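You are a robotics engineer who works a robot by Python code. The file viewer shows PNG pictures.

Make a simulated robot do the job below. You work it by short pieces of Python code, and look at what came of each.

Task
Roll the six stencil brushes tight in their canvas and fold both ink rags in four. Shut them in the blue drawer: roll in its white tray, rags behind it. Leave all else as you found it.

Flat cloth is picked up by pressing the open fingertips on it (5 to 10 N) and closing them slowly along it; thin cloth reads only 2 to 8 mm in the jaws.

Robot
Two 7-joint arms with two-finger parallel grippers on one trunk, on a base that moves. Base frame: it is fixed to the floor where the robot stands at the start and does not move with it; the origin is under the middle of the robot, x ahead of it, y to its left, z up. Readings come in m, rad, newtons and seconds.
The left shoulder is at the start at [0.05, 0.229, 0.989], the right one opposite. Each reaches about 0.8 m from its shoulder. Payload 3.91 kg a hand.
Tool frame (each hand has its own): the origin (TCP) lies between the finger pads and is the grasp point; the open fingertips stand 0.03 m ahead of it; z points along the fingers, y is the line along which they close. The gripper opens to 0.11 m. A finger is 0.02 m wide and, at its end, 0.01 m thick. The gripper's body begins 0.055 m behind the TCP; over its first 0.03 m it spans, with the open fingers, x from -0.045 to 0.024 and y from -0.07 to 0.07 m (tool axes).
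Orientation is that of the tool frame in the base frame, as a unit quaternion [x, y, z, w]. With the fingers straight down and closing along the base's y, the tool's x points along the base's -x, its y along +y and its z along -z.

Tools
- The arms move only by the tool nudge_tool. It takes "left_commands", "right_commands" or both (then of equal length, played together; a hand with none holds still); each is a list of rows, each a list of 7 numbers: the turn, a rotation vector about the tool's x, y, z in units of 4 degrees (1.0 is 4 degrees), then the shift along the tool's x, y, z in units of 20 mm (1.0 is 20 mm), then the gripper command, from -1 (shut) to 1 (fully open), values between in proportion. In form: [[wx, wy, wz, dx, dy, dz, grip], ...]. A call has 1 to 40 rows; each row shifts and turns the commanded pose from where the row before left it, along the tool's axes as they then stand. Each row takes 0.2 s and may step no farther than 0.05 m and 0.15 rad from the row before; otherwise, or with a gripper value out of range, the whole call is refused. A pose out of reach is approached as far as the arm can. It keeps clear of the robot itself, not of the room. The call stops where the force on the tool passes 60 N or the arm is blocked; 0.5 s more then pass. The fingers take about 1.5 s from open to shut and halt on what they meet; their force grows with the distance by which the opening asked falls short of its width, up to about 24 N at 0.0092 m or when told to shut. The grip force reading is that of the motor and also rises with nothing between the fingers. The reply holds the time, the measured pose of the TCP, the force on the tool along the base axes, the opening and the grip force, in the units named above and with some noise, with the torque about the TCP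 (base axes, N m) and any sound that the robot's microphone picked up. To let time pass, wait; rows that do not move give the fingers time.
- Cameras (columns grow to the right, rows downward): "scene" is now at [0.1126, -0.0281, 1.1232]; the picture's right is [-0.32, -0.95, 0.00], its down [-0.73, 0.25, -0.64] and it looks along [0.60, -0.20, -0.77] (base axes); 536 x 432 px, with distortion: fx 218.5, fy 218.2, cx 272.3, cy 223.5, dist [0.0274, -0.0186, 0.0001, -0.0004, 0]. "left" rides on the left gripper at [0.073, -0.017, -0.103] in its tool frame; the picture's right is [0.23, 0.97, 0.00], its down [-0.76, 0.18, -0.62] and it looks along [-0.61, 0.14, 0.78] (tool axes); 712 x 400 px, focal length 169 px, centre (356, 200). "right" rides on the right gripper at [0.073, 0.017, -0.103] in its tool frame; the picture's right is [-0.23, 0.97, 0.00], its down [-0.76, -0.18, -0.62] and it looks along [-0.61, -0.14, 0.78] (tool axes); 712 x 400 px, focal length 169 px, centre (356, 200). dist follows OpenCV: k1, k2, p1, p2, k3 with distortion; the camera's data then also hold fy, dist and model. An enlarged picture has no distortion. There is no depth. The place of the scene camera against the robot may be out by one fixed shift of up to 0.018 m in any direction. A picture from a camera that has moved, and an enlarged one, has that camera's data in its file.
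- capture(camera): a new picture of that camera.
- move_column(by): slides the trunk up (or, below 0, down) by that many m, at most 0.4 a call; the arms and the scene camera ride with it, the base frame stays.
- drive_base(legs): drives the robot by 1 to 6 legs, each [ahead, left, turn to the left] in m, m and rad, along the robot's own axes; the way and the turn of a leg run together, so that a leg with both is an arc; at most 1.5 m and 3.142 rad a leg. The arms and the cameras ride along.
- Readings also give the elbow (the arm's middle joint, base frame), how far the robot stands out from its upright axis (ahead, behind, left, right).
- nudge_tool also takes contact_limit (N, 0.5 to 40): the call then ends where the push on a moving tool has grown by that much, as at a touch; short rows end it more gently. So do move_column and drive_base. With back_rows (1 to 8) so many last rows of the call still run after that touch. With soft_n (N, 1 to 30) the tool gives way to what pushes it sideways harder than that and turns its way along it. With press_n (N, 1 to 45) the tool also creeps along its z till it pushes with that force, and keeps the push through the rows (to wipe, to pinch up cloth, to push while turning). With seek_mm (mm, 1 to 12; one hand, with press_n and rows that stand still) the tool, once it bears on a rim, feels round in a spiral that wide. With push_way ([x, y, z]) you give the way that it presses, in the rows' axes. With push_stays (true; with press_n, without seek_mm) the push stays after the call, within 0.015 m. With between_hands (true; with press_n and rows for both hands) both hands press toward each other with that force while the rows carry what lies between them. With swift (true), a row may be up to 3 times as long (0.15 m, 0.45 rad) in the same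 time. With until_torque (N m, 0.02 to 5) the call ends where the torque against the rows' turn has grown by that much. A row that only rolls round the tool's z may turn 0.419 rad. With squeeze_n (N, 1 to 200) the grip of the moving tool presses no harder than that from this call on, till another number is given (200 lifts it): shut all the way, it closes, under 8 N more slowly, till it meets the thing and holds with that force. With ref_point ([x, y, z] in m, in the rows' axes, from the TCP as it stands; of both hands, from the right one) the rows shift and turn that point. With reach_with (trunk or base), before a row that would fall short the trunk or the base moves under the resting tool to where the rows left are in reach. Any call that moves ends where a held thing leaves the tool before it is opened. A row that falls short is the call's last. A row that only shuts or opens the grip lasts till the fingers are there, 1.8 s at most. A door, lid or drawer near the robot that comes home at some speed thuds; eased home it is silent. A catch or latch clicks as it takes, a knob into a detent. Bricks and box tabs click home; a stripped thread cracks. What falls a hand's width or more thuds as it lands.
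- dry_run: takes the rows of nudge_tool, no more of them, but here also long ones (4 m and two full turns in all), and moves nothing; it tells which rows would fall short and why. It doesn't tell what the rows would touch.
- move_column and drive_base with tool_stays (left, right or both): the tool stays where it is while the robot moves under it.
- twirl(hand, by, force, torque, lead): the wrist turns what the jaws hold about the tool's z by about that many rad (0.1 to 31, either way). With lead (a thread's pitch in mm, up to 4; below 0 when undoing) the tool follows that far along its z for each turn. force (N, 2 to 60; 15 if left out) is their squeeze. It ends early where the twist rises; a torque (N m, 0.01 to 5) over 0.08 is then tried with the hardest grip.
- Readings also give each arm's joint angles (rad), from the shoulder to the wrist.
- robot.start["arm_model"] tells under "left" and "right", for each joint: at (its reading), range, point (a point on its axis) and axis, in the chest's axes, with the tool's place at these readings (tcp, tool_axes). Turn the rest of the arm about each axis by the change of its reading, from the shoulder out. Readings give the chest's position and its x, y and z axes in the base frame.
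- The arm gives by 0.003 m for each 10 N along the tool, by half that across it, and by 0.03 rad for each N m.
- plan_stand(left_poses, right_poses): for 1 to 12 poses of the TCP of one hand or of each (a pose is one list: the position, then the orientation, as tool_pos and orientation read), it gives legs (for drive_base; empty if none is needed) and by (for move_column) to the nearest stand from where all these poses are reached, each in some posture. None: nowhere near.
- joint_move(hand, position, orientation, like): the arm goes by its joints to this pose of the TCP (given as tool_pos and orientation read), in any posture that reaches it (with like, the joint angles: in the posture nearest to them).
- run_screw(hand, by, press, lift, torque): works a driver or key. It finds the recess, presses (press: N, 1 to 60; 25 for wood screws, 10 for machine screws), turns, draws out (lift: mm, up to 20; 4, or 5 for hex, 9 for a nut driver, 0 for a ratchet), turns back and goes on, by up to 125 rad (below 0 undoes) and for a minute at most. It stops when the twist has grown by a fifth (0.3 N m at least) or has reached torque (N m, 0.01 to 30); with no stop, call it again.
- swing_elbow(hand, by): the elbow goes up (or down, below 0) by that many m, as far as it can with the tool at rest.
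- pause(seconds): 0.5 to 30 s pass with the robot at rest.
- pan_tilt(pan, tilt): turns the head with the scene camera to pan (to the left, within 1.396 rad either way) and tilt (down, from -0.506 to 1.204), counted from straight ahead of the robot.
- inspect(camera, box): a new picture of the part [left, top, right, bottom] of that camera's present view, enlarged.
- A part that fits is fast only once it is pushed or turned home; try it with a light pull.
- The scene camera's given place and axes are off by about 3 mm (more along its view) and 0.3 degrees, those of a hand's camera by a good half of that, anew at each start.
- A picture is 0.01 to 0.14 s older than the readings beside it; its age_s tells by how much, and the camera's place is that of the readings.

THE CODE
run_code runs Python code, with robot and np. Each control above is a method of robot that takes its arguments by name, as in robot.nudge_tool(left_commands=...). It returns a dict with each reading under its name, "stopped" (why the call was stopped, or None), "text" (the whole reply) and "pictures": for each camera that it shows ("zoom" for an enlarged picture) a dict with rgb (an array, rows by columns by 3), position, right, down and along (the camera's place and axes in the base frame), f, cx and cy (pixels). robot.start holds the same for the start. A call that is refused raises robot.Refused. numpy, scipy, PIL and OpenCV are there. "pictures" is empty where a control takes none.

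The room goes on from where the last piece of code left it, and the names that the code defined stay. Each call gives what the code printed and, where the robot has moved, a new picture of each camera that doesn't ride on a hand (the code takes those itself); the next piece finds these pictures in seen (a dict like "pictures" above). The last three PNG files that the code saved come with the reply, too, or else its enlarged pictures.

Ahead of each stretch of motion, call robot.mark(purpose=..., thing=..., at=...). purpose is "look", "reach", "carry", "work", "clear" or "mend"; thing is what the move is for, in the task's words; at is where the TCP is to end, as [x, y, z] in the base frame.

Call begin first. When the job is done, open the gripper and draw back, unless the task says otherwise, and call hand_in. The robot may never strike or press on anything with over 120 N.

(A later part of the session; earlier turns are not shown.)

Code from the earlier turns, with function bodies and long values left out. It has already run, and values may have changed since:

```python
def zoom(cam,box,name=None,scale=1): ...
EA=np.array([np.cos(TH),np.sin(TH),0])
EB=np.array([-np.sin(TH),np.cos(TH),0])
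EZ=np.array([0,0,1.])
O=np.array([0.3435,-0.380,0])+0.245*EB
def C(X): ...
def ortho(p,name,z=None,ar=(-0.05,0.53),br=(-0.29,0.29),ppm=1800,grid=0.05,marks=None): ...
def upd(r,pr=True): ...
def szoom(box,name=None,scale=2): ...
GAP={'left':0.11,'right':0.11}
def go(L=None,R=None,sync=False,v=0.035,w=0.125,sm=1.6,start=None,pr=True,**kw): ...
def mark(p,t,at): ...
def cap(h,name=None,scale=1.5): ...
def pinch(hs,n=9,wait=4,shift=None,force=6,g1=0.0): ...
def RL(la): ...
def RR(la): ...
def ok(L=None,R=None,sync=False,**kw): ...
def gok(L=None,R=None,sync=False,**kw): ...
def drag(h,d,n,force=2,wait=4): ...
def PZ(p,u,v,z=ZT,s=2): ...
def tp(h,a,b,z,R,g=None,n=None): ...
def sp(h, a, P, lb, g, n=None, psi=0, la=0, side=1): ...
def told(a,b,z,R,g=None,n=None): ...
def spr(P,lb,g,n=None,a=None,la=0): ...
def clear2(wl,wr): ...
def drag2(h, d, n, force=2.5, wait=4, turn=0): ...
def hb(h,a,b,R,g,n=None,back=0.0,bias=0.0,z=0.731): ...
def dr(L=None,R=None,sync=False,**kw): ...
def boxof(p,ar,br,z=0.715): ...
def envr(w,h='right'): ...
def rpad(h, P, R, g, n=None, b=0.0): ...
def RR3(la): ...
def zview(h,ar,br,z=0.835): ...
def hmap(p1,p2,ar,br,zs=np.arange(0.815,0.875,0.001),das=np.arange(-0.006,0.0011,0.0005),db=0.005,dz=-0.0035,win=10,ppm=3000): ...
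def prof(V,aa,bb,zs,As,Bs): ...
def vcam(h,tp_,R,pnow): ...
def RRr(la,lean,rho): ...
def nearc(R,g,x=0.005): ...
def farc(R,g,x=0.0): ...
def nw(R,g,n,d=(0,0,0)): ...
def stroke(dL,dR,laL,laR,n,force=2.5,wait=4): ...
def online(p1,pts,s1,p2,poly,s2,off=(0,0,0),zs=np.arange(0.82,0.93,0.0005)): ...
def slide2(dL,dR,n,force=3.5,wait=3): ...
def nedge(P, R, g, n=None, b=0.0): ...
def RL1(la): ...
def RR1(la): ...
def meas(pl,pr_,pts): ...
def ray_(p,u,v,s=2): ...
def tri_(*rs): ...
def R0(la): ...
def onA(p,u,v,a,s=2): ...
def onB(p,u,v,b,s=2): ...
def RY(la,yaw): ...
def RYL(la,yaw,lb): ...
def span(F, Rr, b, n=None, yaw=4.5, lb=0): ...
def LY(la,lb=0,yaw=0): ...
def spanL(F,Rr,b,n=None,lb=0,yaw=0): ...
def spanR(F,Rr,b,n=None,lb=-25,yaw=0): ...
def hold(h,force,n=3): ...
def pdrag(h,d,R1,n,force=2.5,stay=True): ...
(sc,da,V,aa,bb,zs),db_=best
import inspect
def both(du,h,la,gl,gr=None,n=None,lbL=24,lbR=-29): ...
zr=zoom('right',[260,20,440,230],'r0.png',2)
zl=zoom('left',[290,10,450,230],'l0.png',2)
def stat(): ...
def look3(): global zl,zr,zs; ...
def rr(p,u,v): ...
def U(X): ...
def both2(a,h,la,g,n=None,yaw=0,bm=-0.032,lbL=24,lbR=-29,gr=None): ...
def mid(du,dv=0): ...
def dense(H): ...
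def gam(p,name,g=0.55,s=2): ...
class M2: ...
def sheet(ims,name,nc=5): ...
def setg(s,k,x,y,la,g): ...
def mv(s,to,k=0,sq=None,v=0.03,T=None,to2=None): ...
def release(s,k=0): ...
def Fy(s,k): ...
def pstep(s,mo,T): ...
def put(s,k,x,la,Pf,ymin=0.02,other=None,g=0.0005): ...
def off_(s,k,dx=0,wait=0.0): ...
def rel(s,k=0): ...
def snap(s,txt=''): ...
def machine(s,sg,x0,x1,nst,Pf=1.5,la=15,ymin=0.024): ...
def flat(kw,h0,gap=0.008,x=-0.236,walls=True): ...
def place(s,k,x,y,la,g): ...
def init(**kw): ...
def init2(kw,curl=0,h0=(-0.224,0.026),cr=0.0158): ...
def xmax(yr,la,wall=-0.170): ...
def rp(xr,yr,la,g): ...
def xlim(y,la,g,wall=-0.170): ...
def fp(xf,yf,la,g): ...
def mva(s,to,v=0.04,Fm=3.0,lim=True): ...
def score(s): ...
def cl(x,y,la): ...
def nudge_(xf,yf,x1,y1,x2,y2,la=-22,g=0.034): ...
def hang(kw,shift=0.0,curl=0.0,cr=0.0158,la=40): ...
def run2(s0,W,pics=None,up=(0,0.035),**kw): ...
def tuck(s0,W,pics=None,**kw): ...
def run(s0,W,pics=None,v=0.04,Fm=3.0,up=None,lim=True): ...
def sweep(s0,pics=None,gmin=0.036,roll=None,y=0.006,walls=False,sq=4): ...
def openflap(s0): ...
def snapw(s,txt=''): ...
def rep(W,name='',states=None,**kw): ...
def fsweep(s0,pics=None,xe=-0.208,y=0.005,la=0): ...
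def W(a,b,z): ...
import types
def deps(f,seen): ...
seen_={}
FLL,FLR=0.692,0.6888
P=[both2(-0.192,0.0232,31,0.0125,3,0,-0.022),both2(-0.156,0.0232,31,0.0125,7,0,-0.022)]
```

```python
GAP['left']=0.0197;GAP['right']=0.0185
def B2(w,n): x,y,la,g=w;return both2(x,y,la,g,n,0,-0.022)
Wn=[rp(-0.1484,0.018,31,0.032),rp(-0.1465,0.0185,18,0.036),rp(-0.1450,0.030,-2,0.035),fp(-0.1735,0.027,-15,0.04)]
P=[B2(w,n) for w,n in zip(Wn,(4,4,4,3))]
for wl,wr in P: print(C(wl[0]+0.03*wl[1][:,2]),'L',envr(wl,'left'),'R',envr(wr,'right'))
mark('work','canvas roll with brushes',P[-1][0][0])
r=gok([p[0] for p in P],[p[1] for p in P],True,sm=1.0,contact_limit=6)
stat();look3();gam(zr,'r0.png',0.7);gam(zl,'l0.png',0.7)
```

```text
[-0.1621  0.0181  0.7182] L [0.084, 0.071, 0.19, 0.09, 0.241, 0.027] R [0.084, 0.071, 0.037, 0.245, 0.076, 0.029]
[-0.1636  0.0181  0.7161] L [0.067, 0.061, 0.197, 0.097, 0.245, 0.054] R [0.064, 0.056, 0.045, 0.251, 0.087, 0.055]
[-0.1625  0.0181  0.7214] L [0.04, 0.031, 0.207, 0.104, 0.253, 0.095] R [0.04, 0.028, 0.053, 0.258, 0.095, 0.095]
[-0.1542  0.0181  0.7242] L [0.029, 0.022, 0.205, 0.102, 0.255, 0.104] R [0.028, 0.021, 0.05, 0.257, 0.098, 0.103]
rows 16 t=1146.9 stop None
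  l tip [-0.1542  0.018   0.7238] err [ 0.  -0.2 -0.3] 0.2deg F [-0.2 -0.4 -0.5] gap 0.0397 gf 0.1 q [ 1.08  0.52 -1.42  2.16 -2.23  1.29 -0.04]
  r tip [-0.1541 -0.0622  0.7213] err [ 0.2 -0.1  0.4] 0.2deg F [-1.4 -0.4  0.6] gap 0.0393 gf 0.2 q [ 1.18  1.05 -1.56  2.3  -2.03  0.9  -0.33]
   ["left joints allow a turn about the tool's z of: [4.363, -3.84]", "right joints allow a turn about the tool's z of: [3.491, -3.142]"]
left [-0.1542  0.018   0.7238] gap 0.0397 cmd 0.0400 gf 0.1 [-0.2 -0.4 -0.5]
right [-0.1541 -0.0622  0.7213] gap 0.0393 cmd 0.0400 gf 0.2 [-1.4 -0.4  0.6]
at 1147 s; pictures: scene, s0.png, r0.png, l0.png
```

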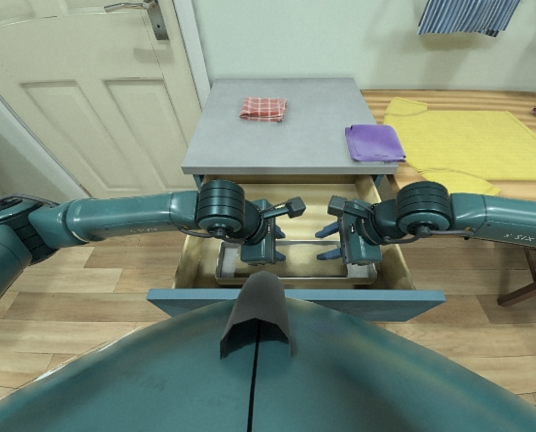

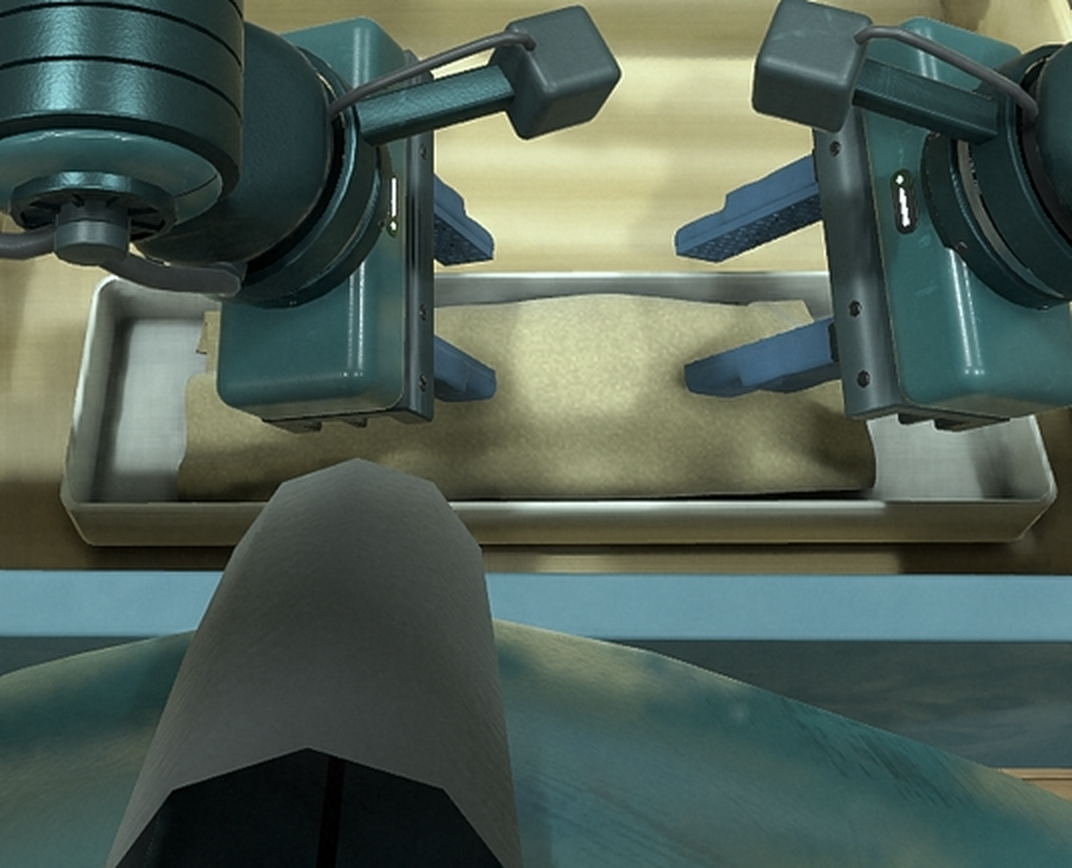

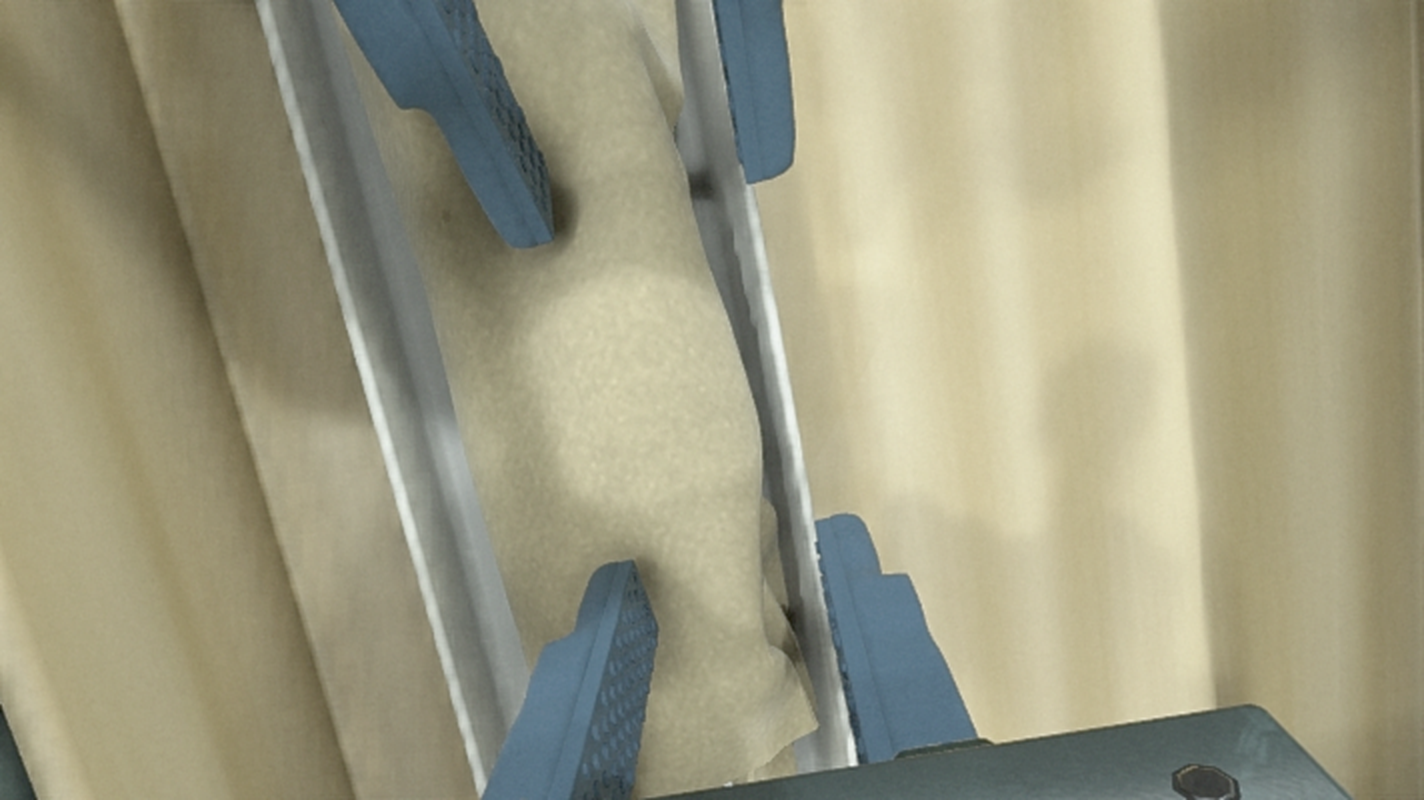

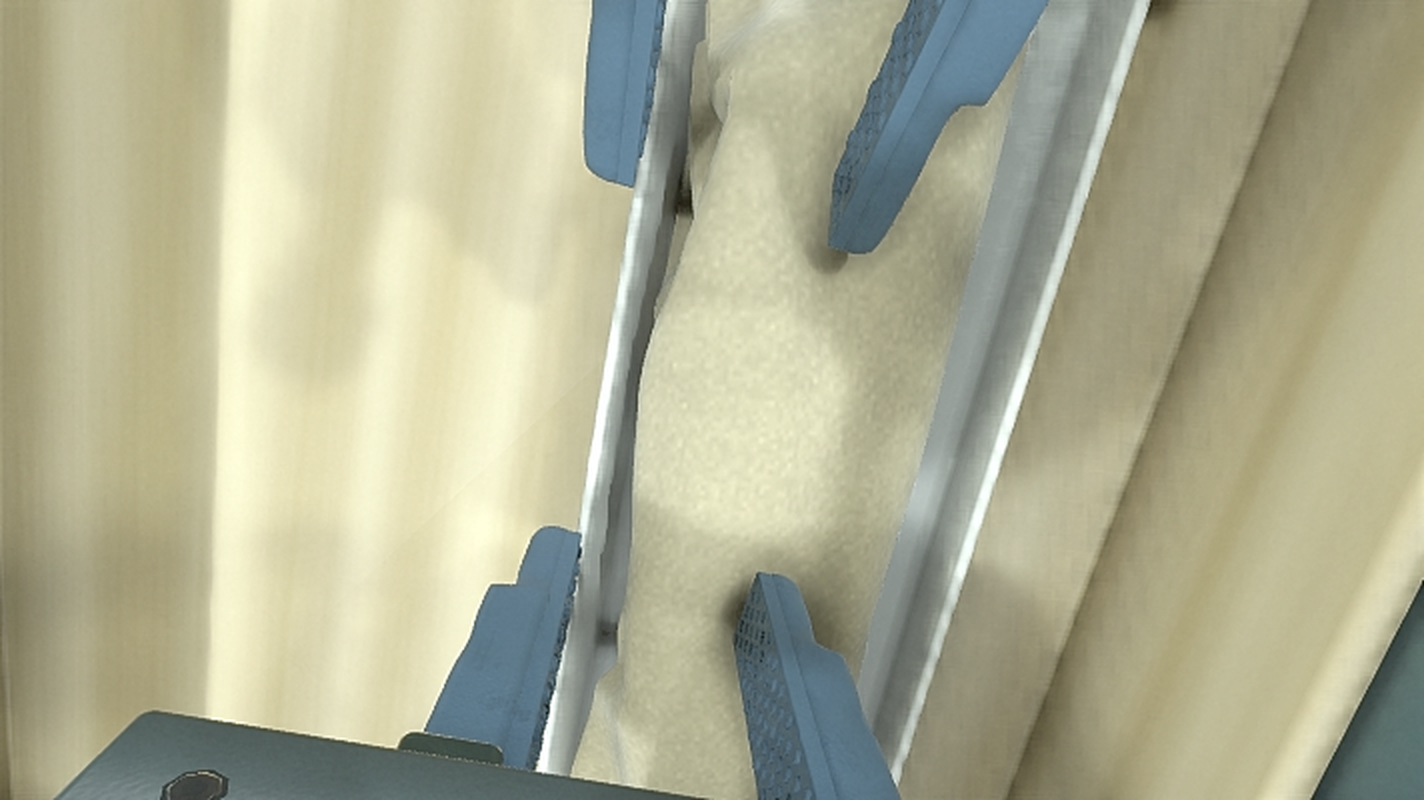

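```python
for u,v in [(130,278),(600,274),(130,504),(700,503)]: print('rim',(u,v),PZ(zs,u,v,0.716))
for u,v in [(180,497),(500,499),(700,496),(870,486)]: print('front',(u,v),PZ(zs,u,v,0.701))
for u,v in [(470,305),(600,294),(740,303)]: print('rear',(u,v),PZ(zs,u,v,0.705),PZ(zs,u,v,0.712))
for u,v in [(620,640),(632,520),(642,370),(690,230),(728,110)]: print('L rear',PZ(zl,u,v,0.701),PZ(zl,u,v,0.71))
for u,v in [(865,660),(900,540),(935,400),(975,260),(1010,110)]: print('L front',PZ(zl,u,v,0.701))
for u,v in [(590,500),(630,220)]: print('L rim',PZ(zl,u,v,0.716))
for u,v in [(930,650),(1080,200)]: print('L frim',PZ(zl,u,v,0.716))
best=hmap(zl,zr,(-0.215,-0.13),(-0.06,0.015),zs=np.arange(0.695,0.735,0.001),das=np.arange(-0.005,0.0011,0.0005),db=0.005,dz=-0.0035)
print(best[:2]);prof(best[2],best[3],best[4],best[5],np.arange(-0.205,-0.134,0.007),[0.005,-0.01,-0.025,-0.04,-0.052])
```

```text
rim (130, 278) [-0.1336  0.1422  0.716 ]
rim (600, 274) [-0.1315 -0.0329  0.716 ]
rim (130, 504) [-0.2221  0.1309  0.716 ]
rim (700, 503) [-0.2214 -0.0589  0.716 ]
front (180, 497) [-0.2133  0.1173  0.701 ]
front (500, 499) [-0.2138  0.0067  0.701 ]
front (700, 496) [-0.2126 -0.0626  0.701 ]
front (870, 486) [-0.2088 -0.1221  0.701 ]
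rear (470, 305) [-0.1384  0.0154  0.705 ] [-0.1426  0.0157  0.712 ]
rear (600, 294) [-0.1335 -0.034   0.705 ] [-0.1378 -0.0328  0.712 ]
rear (740, 303) [-0.1374 -0.0864  0.705 ] [-0.1416 -0.0844  0.712 ]
L rear [-0.1426  0.0364  0.701 ] [-0.1444  0.0349  0.71  ]
L rear [-0.1395  0.0029  0.701 ] [-0.1415  0.003   0.71  ]
L rear [-0.1346 -0.0351  0.701 ] [-0.1368 -0.0329  0.71  ]
L rear [-0.1402 -0.0685  0.701 ] [-0.1422 -0.0646  0.71  ]
L rear [-0.1439 -0.0944  0.701 ] [-0.1456 -0.0892  0.71  ]
L front [-0.2105  0.0263  0.701 ]
L front [-0.2105 -0.0063  0.701 ]
L front [-0.2091 -0.0404  0.701 ]
L front [-0.2089 -0.0715  0.701 ]
L front [-0.2071 -0.1015  0.701 ]
L rim [-0.1311  0.0005  0.716 ]
L rim [-0.1292 -0.0622  0.716 ]
L frim [-0.2219  0.0186  0.716 ]
L frim [-0.2232 -0.0783  0.716 ]
(np.float32(0.872729), np.float64(-0.001500000000000003))
a\b       0.005    -0.010    -0.025    -0.040    -0.052
-0.205  0.735(8)  0.735(5)  0.735(7)  0.735(7)  0.728(8) 
-0.198  0.716(7)  0.714(7)  0.713(6)  0.713(6)  0.712(5) 
-0.191  0.717(5)  0.716(8)  0.717(7)  0.716(8)  0.716(5) 
-0.184  0.728(4)  0.719(7)  0.719(8)  0.718(8)  0.728(6) 
-0.177  0.722(5)  0.724(7)  0.723(6)  0.721(7)  0.720(6) 
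-0.170  0.723(6)  0.727(8)  0.726(8)  0.725(7)  0.720(6) 
-0.163  0.727(7)  0.727(9)  0.727(9)  0.726(9)  0.726(7) 
-0.156  0.728(8)  0.727(8)  0.726(8)  0.726(9)  0.728(8) 
-0.149  0.724(8)  0.723(9)  0.724(9)  0.723(9)  0.726(7) 
-0.142  0.719(9)  0.720(9)  0.719(9)  0.718(9)  0.727(7) 
-0.135  0.713(8)  0.714(9)  0.714(9)  0.716(9)  0.701(8)
at 1147 s; pictures: none, as the robot has not moved
```

```python
Wn=[fp(-0.171,0.0225,-17,0.043),fp(-0.160,0.022,-20,0.045),fp(-0.150,0.022,-20,0.045)]
P=[B2(w,n) for w,n in zip(Wn,(2,3,3))]
mark('work','canvas roll with brushes',P[-1][0][0])
r=gok([p[0] for p in P],[p[1] for p in P],True,sm=1.0,contact_limit=4.5)
stat();look3();gam(zr,'r0.png',0.8);gam(zl,'l0.png',0.8)
```

```text
rows 9 t=1149.1 stop None
  l tip [-0.1282  0.0184  0.7213] err [ 0.7  0.3 -0.3] 0.1deg F [-0.6 -0.5 -0.1] gap 0.0458 gf 0.2 q [ 1.08  0.52 -1.44  2.12 -2.32  1.25 -0.07]
  r tip [-0.1286 -0.0627  0.718 ] err [ 0.3 -0.6 -0.6] 0.1deg F [-1.7 -0.2  0.8] gap 0.0451 gf 0.1 q [ 1.16  1.03 -1.56  2.26 -2.12  0.86 -0.34]
   ["left joints allow a turn about the tool's z of: [4.363, -3.84]", "right joints allow a turn about the tool's z of: [4.363, -3.316]"]
left [-0.1282  0.0184  0.7213] gap 0.0458 cmd 0.0450 gf 0.2 [-0.6 -0.5 -0.1]
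right [-0.1286 -0.0627  0.718 ] gap 0.0451 cmd 0.0450 gf 0.1 [-1.7 -0.2  0.8]
at 1149 s; pictures: scene, s0.png, r0.png, l0.png
```

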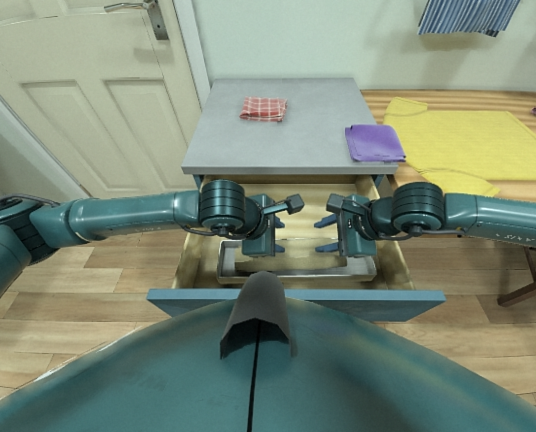

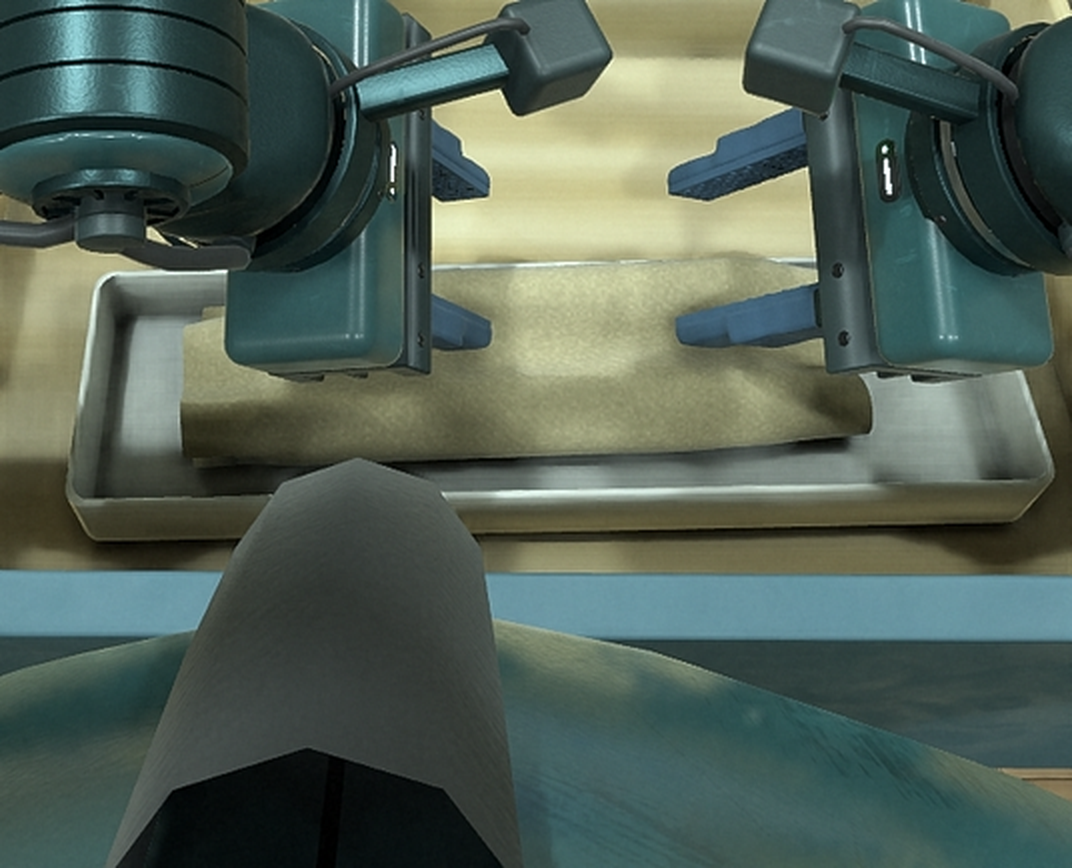

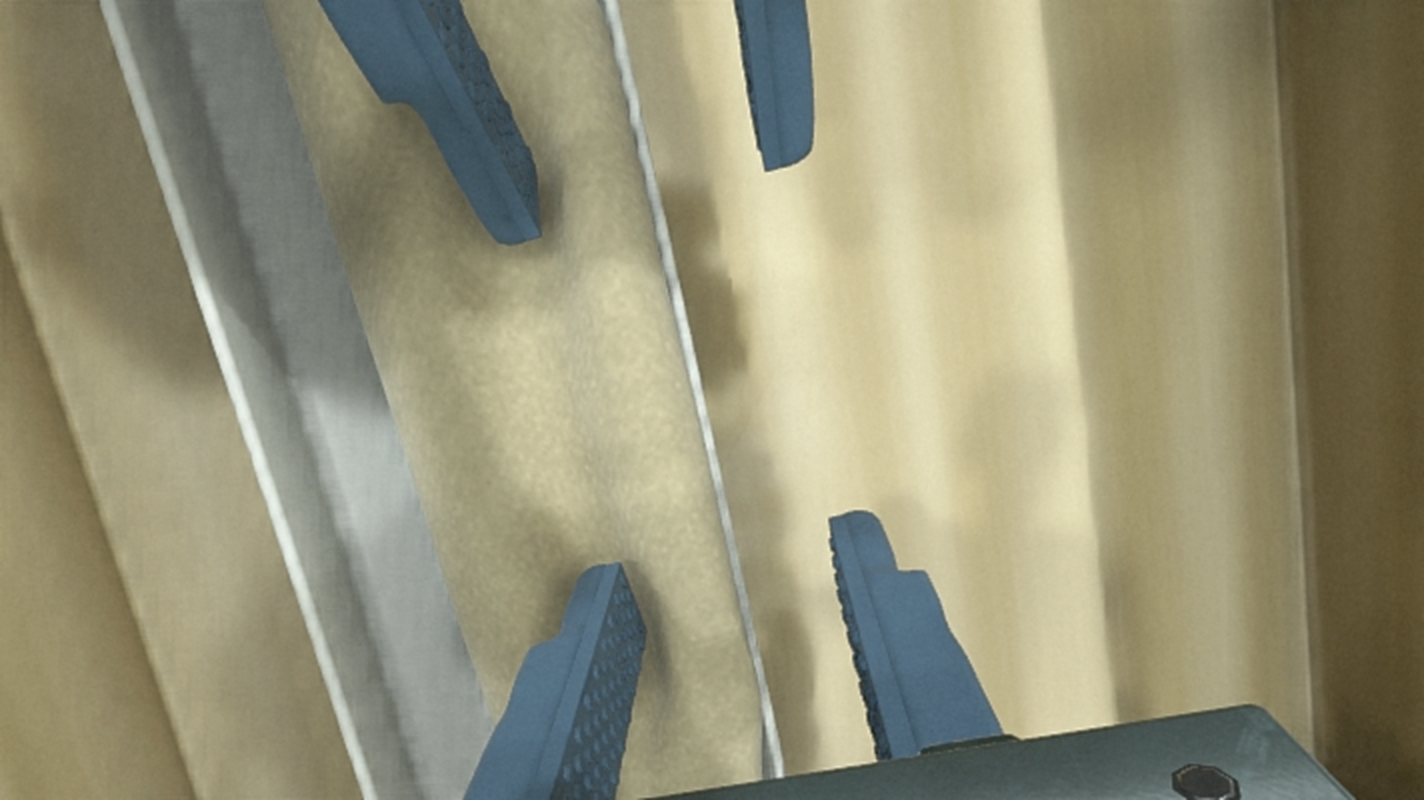

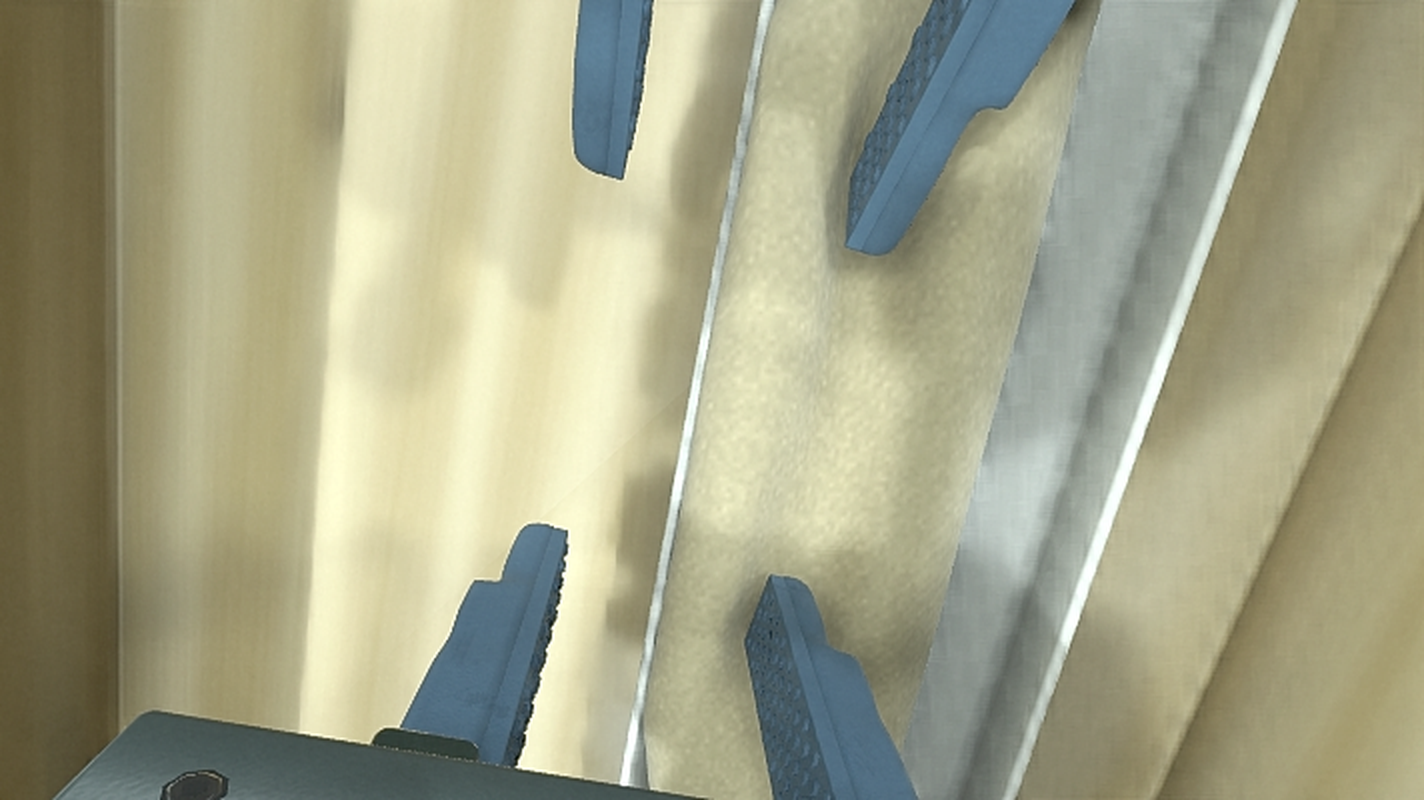

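```python
for u,v in [(130,272),(780,259),(130,498),(700,489),(1000,484)]: print('rim',(u,v),PZ(zs,u,v,0.716))
for u,v in [(185,457),(500,458),(700,450),(868,432)]: print('front',(u,v),PZ(zs,u,v,0.701))
for u,v in [(912,700),(945,620),(985,450),(1040,240),(1095,30)]: print('L front',PZ(zl,u,v,0.701))
for u,v in [(648,650),(735,170)]: print('L rim',PZ(zl,u,v,0.716))
for u,v in [(1060,660),(1230,170)]: print('L frim',PZ(zl,u,v,0.716))
for u,v in [(490,720),(440,570),(385,400),(335,230)]: print('R front',PZ(zr,u,v,0.6975))
for u,v in [(645,170),(745,630)]: print('R rim',PZ(zr,u,v,0.7125))
for u,v in [(170,180),(330,690)]: print('R frim',PZ(zr,u,v,0.7125))
best=hmap(zl,zr,(-0.205,-0.12),(-0.06,0.015),zs=np.arange(0.695,0.735,0.001),das=np.arange(-0.004,0.0011,0.0005),db=0.005,dz=-0.0035)
print(best[:2]);prof(best[2],best[3],best[4],best[5],np.arange(-0.195,-0.124,0.007),[0.005,-0.01,-0.025,-0.04,-0.052])
```

```text
rim (130, 272) [-0.1309  0.1426  0.716 ]
rim (780, 259) [-0.1247 -0.1011  0.716 ]
rim (130, 498) [-0.22    0.1312  0.716 ]
rim (700, 489) [-0.2164 -0.0595  0.716 ]
rim (1000, 484) [-0.2145 -0.1605  0.716 ]
front (185, 457) [-0.1983  0.1171  0.701 ]
front (500, 458) [-0.1985  0.0061  0.701 ]
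front (700, 450) [-0.1953 -0.0647  0.701 ]
front (868, 432) [-0.1883 -0.1255  0.701 ]
L front [-0.1957  0.0332  0.701 ]
L front [-0.1974  0.0115  0.701 ]
L front [-0.1942 -0.0291  0.701 ]
L front [-0.192  -0.0732  0.701 ]
L front [-0.19   -0.1117  0.701 ]
L rim [-0.1272  0.0348  0.716 ]
L rim [-0.1245 -0.0734  0.716 ]
L frim [-0.22    0.0141  0.716 ]
L frim [-0.218  -0.0805  0.716 ]
R front [-0.1928 -0.0834  0.6975]
R front [-0.1949 -0.0453  0.6975]
R front [-0.1967 -0.0056  0.6975]
R front [-0.1974  0.031   0.6975]
R rim [-0.1289  0.0296  0.7125]
R rim [-0.1276 -0.0744  0.7125]
R frim [-0.2207  0.0337  0.7125]
R frim [-0.2202 -0.0675  0.7125]
(np.float32(0.84791005), np.float64(-0.0015))
a\b       0.005    -0.010    -0.025    -0.040    -0.052
-0.195  0.701(7)  0.695(5)  0.735(6)  0.735(7)  0.735(7) 
-0.188  0.715(7)  0.714(5)  0.735(5)  0.714(4)  0.697(0) 
-0.181  0.717(7)  0.717(7)  0.716(8)  0.715(6)  0.716(4) 
-0.174  0.717(8)  0.717(7)  0.717(8)  0.718(8)  0.718(8) 
-0.167  0.714(6)  0.714(7)  0.715(7)  0.717(8)  0.717(8) 
-0.160  0.721(6)  0.712(8)  0.713(8)  0.713(8)  0.713(7) 
-0.153  0.715(5)  0.714(7)  0.713(5)  0.713(6)  0.713(7) 
-0.146  0.723(3)  0.725(6)  0.725(6)  0.723(5)  0.722(5) 
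-0.139  0.726(9)  0.726(9)  0.726(9)  0.727(8)  0.727(7) 
-0.132  0.726(9)  0.723(9)  0.733(9)  0.726(9)  0.734(8) 
-0.125  0.719(9)  0.700(9)  0.700(9)  0.725(9)  0.716(8)
at 1149 s; pictures: none, as the robot has not moved
```

```python
def both3(a,h,la,g,n=None,bl=0.026,br=-0.062,lbL=22,lbR=-26,dar=0.0):
    return told(a,bl,FLL+h,LY(la,lbL,0),g,n),told(a+dar,br,FLR+h,RYL(la,0,lbR),g,n)
P=[both2(-0.136,0.047,-18,0.05,3,0,-0.022),both3(-0.1615,0.040,0,0.081,5)]
for wl,wr in P+[both3(-0.1615,0.007,0,0.081)]: print('L',envr(wl,'left'),'R',envr(wr,'right'),clear2(wl,wr))
mark('reach','canvas roll with brushes',P[-1][0][0])
r=gok([p[0] for p in P],[p[1] for p in P],True,sm=1.2)
stat();look3();gam(zr,'r0.png',0.8);gam(zl,'l0.png',0.8)
```

```text
L [0.046, 0.04, 0.21, 0.107, 0.258, 0.09] R [0.045, 0.039, 0.057, 0.258, 0.102, 0.089] (0.012, 0.012, 0.062)
L [0.045, 0.043, 0.214, 0.105, 0.258, 0.091] R [0.044, 0.038, 0.064, 0.255, 0.107, 0.091] (0.007, 0.007, 0.07)
L [0.043, 0.03, 0.2, 0.093, 0.248, 0.091] R [0.043, 0.03, 0.049, 0.243, 0.095, 0.091] (0.007, 0.007, 0.07)
rows 10 t=1151.8 stop None
  l tip [-0.1618  0.0268  0.7324] err [-0.4  0.9  0.4] 0.3deg F [-0.1 -0.7 -0.3] gap 0.0819 gf 0.1 q [ 1.11  0.5  -1.34  2.04 -1.89  1.36 -0.12]
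  r tip [-0.1616 -0.0622  0.7287] err [-0.1 -0.2 -0.2] 0.1deg F [-1.3 -0.1  0.8] gap 0.0817 gf 0.1 q [ 1.28  0.96 -1.55  2.17 -1.66  1.06 -0.4 ]
   ["left joints allow a turn about the tool's z of: [2.967, -3.491]", "right joints allow a turn about the tool's z of: [3.316, -2.618]"]
left [-0.1618  0.0268  0.7324] gap 0.0819 cmd 0.0810 gf 0.1 [-0.1 -0.7 -0.3]
right [-0.1616 -0.0622  0.7287] gap 0.0817 cmd 0.0810 gf 0.1 [-1.3 -0.1  0.8]
at 1152 s; pictures: scene, s0.png, r0.png, l0.png
```

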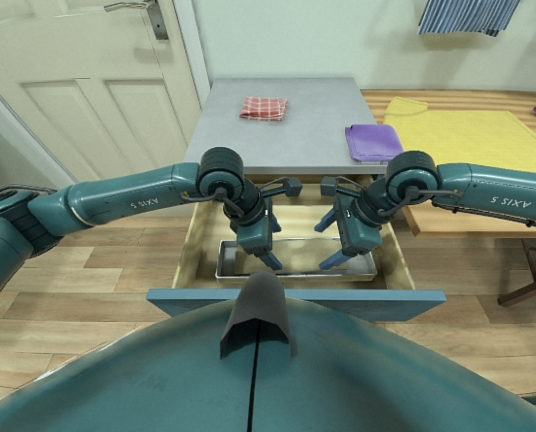

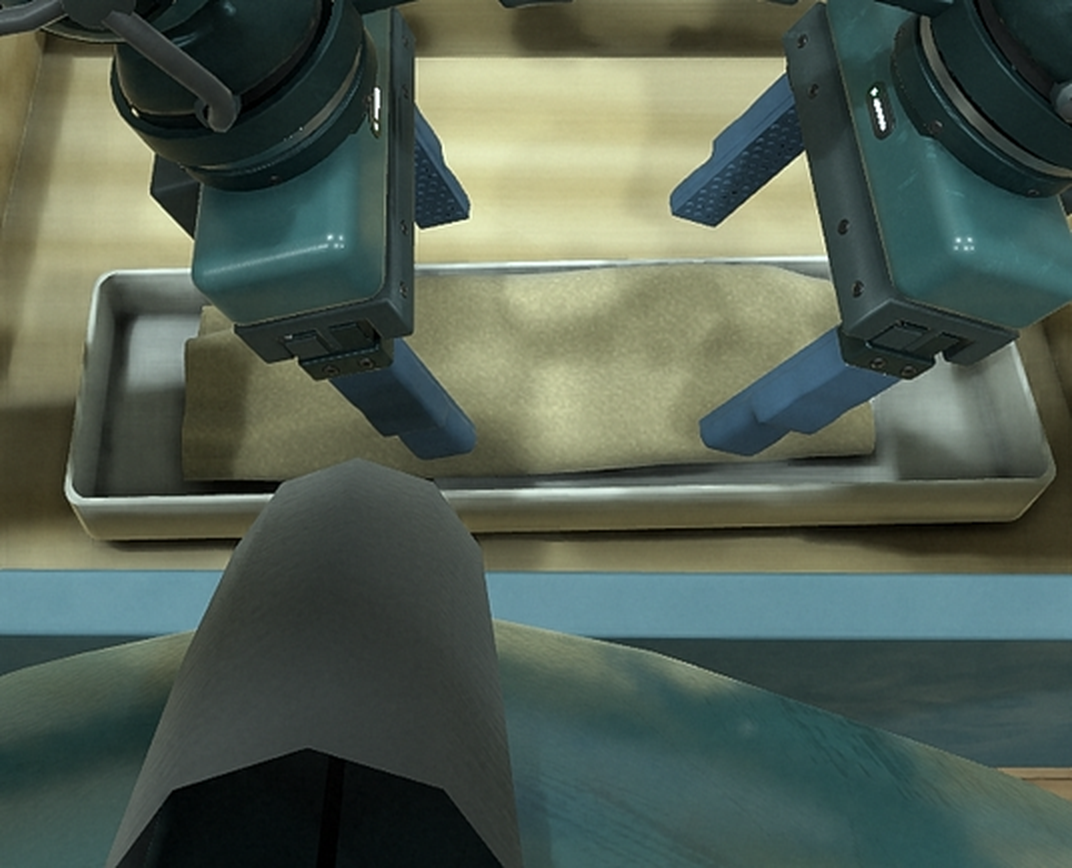

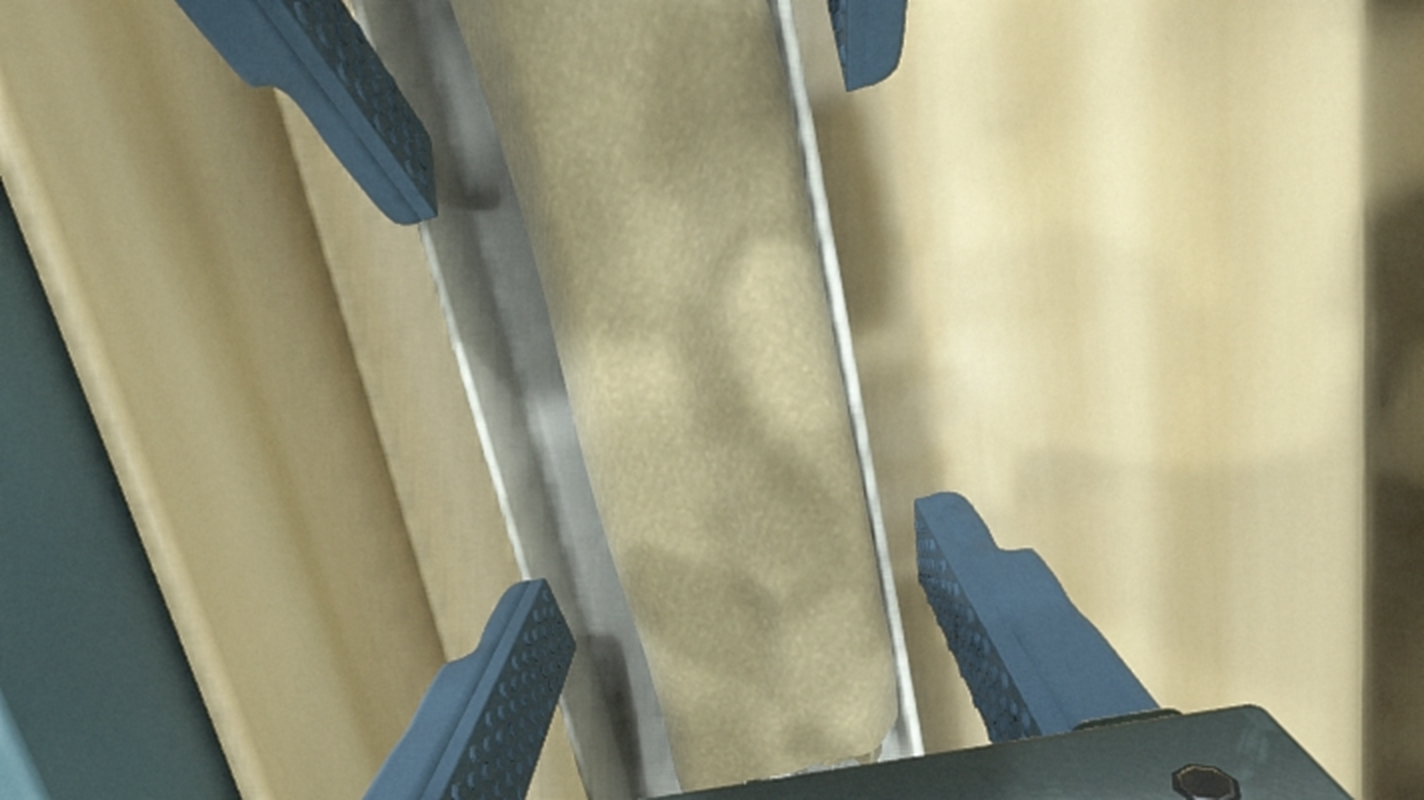

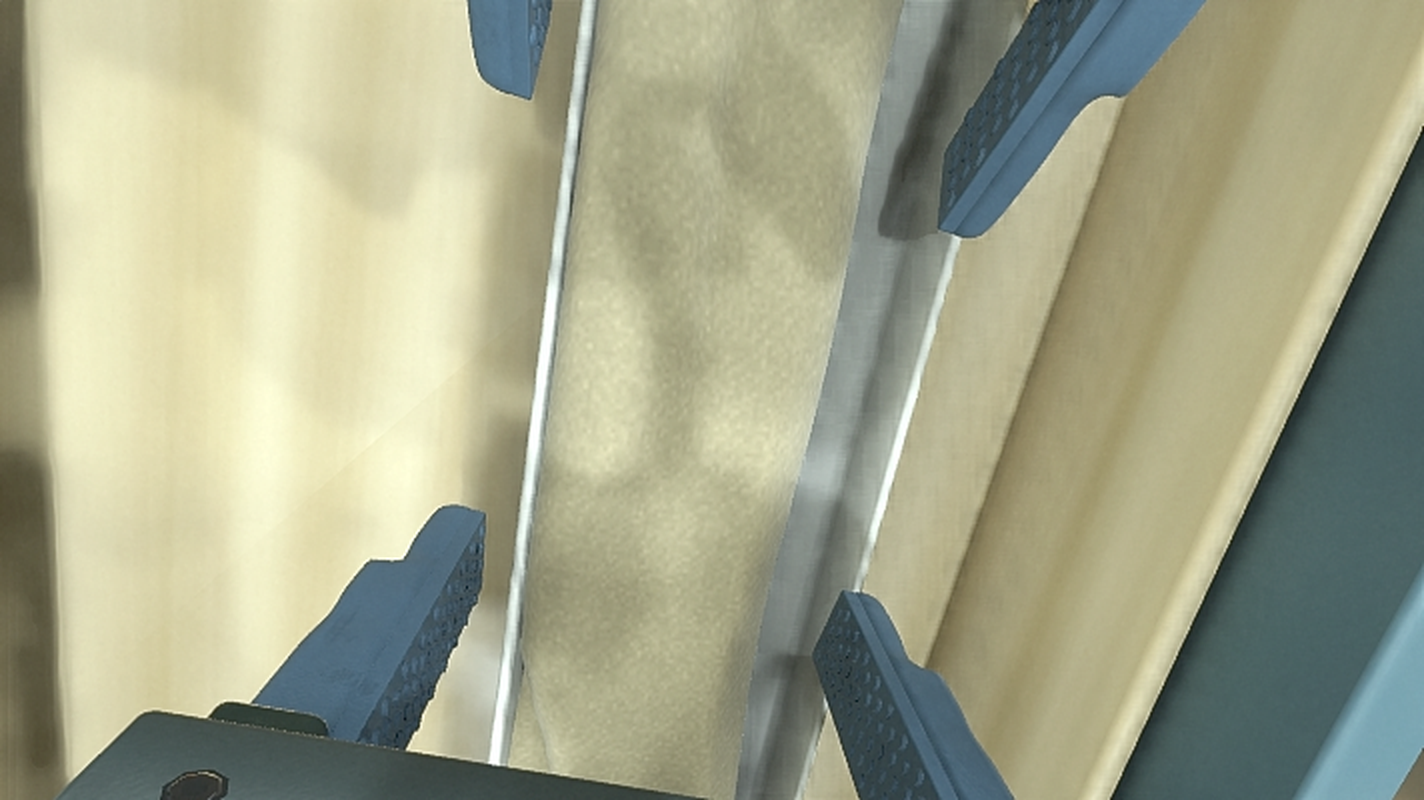

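```python
stat()
look3()
```

```text
left [-0.1618  0.0268  0.7324] gap 0.0819 cmd 0.0810 gf 0.1 [-0.1 -0.7 -0.3]
right [-0.1616 -0.0622  0.7287] gap 0.0817 cmd 0.0810 gf 0.1 [-1.3 -0.1  0.8]
at 1152 s; pictures: r0.png, l0.png, s0.png
```

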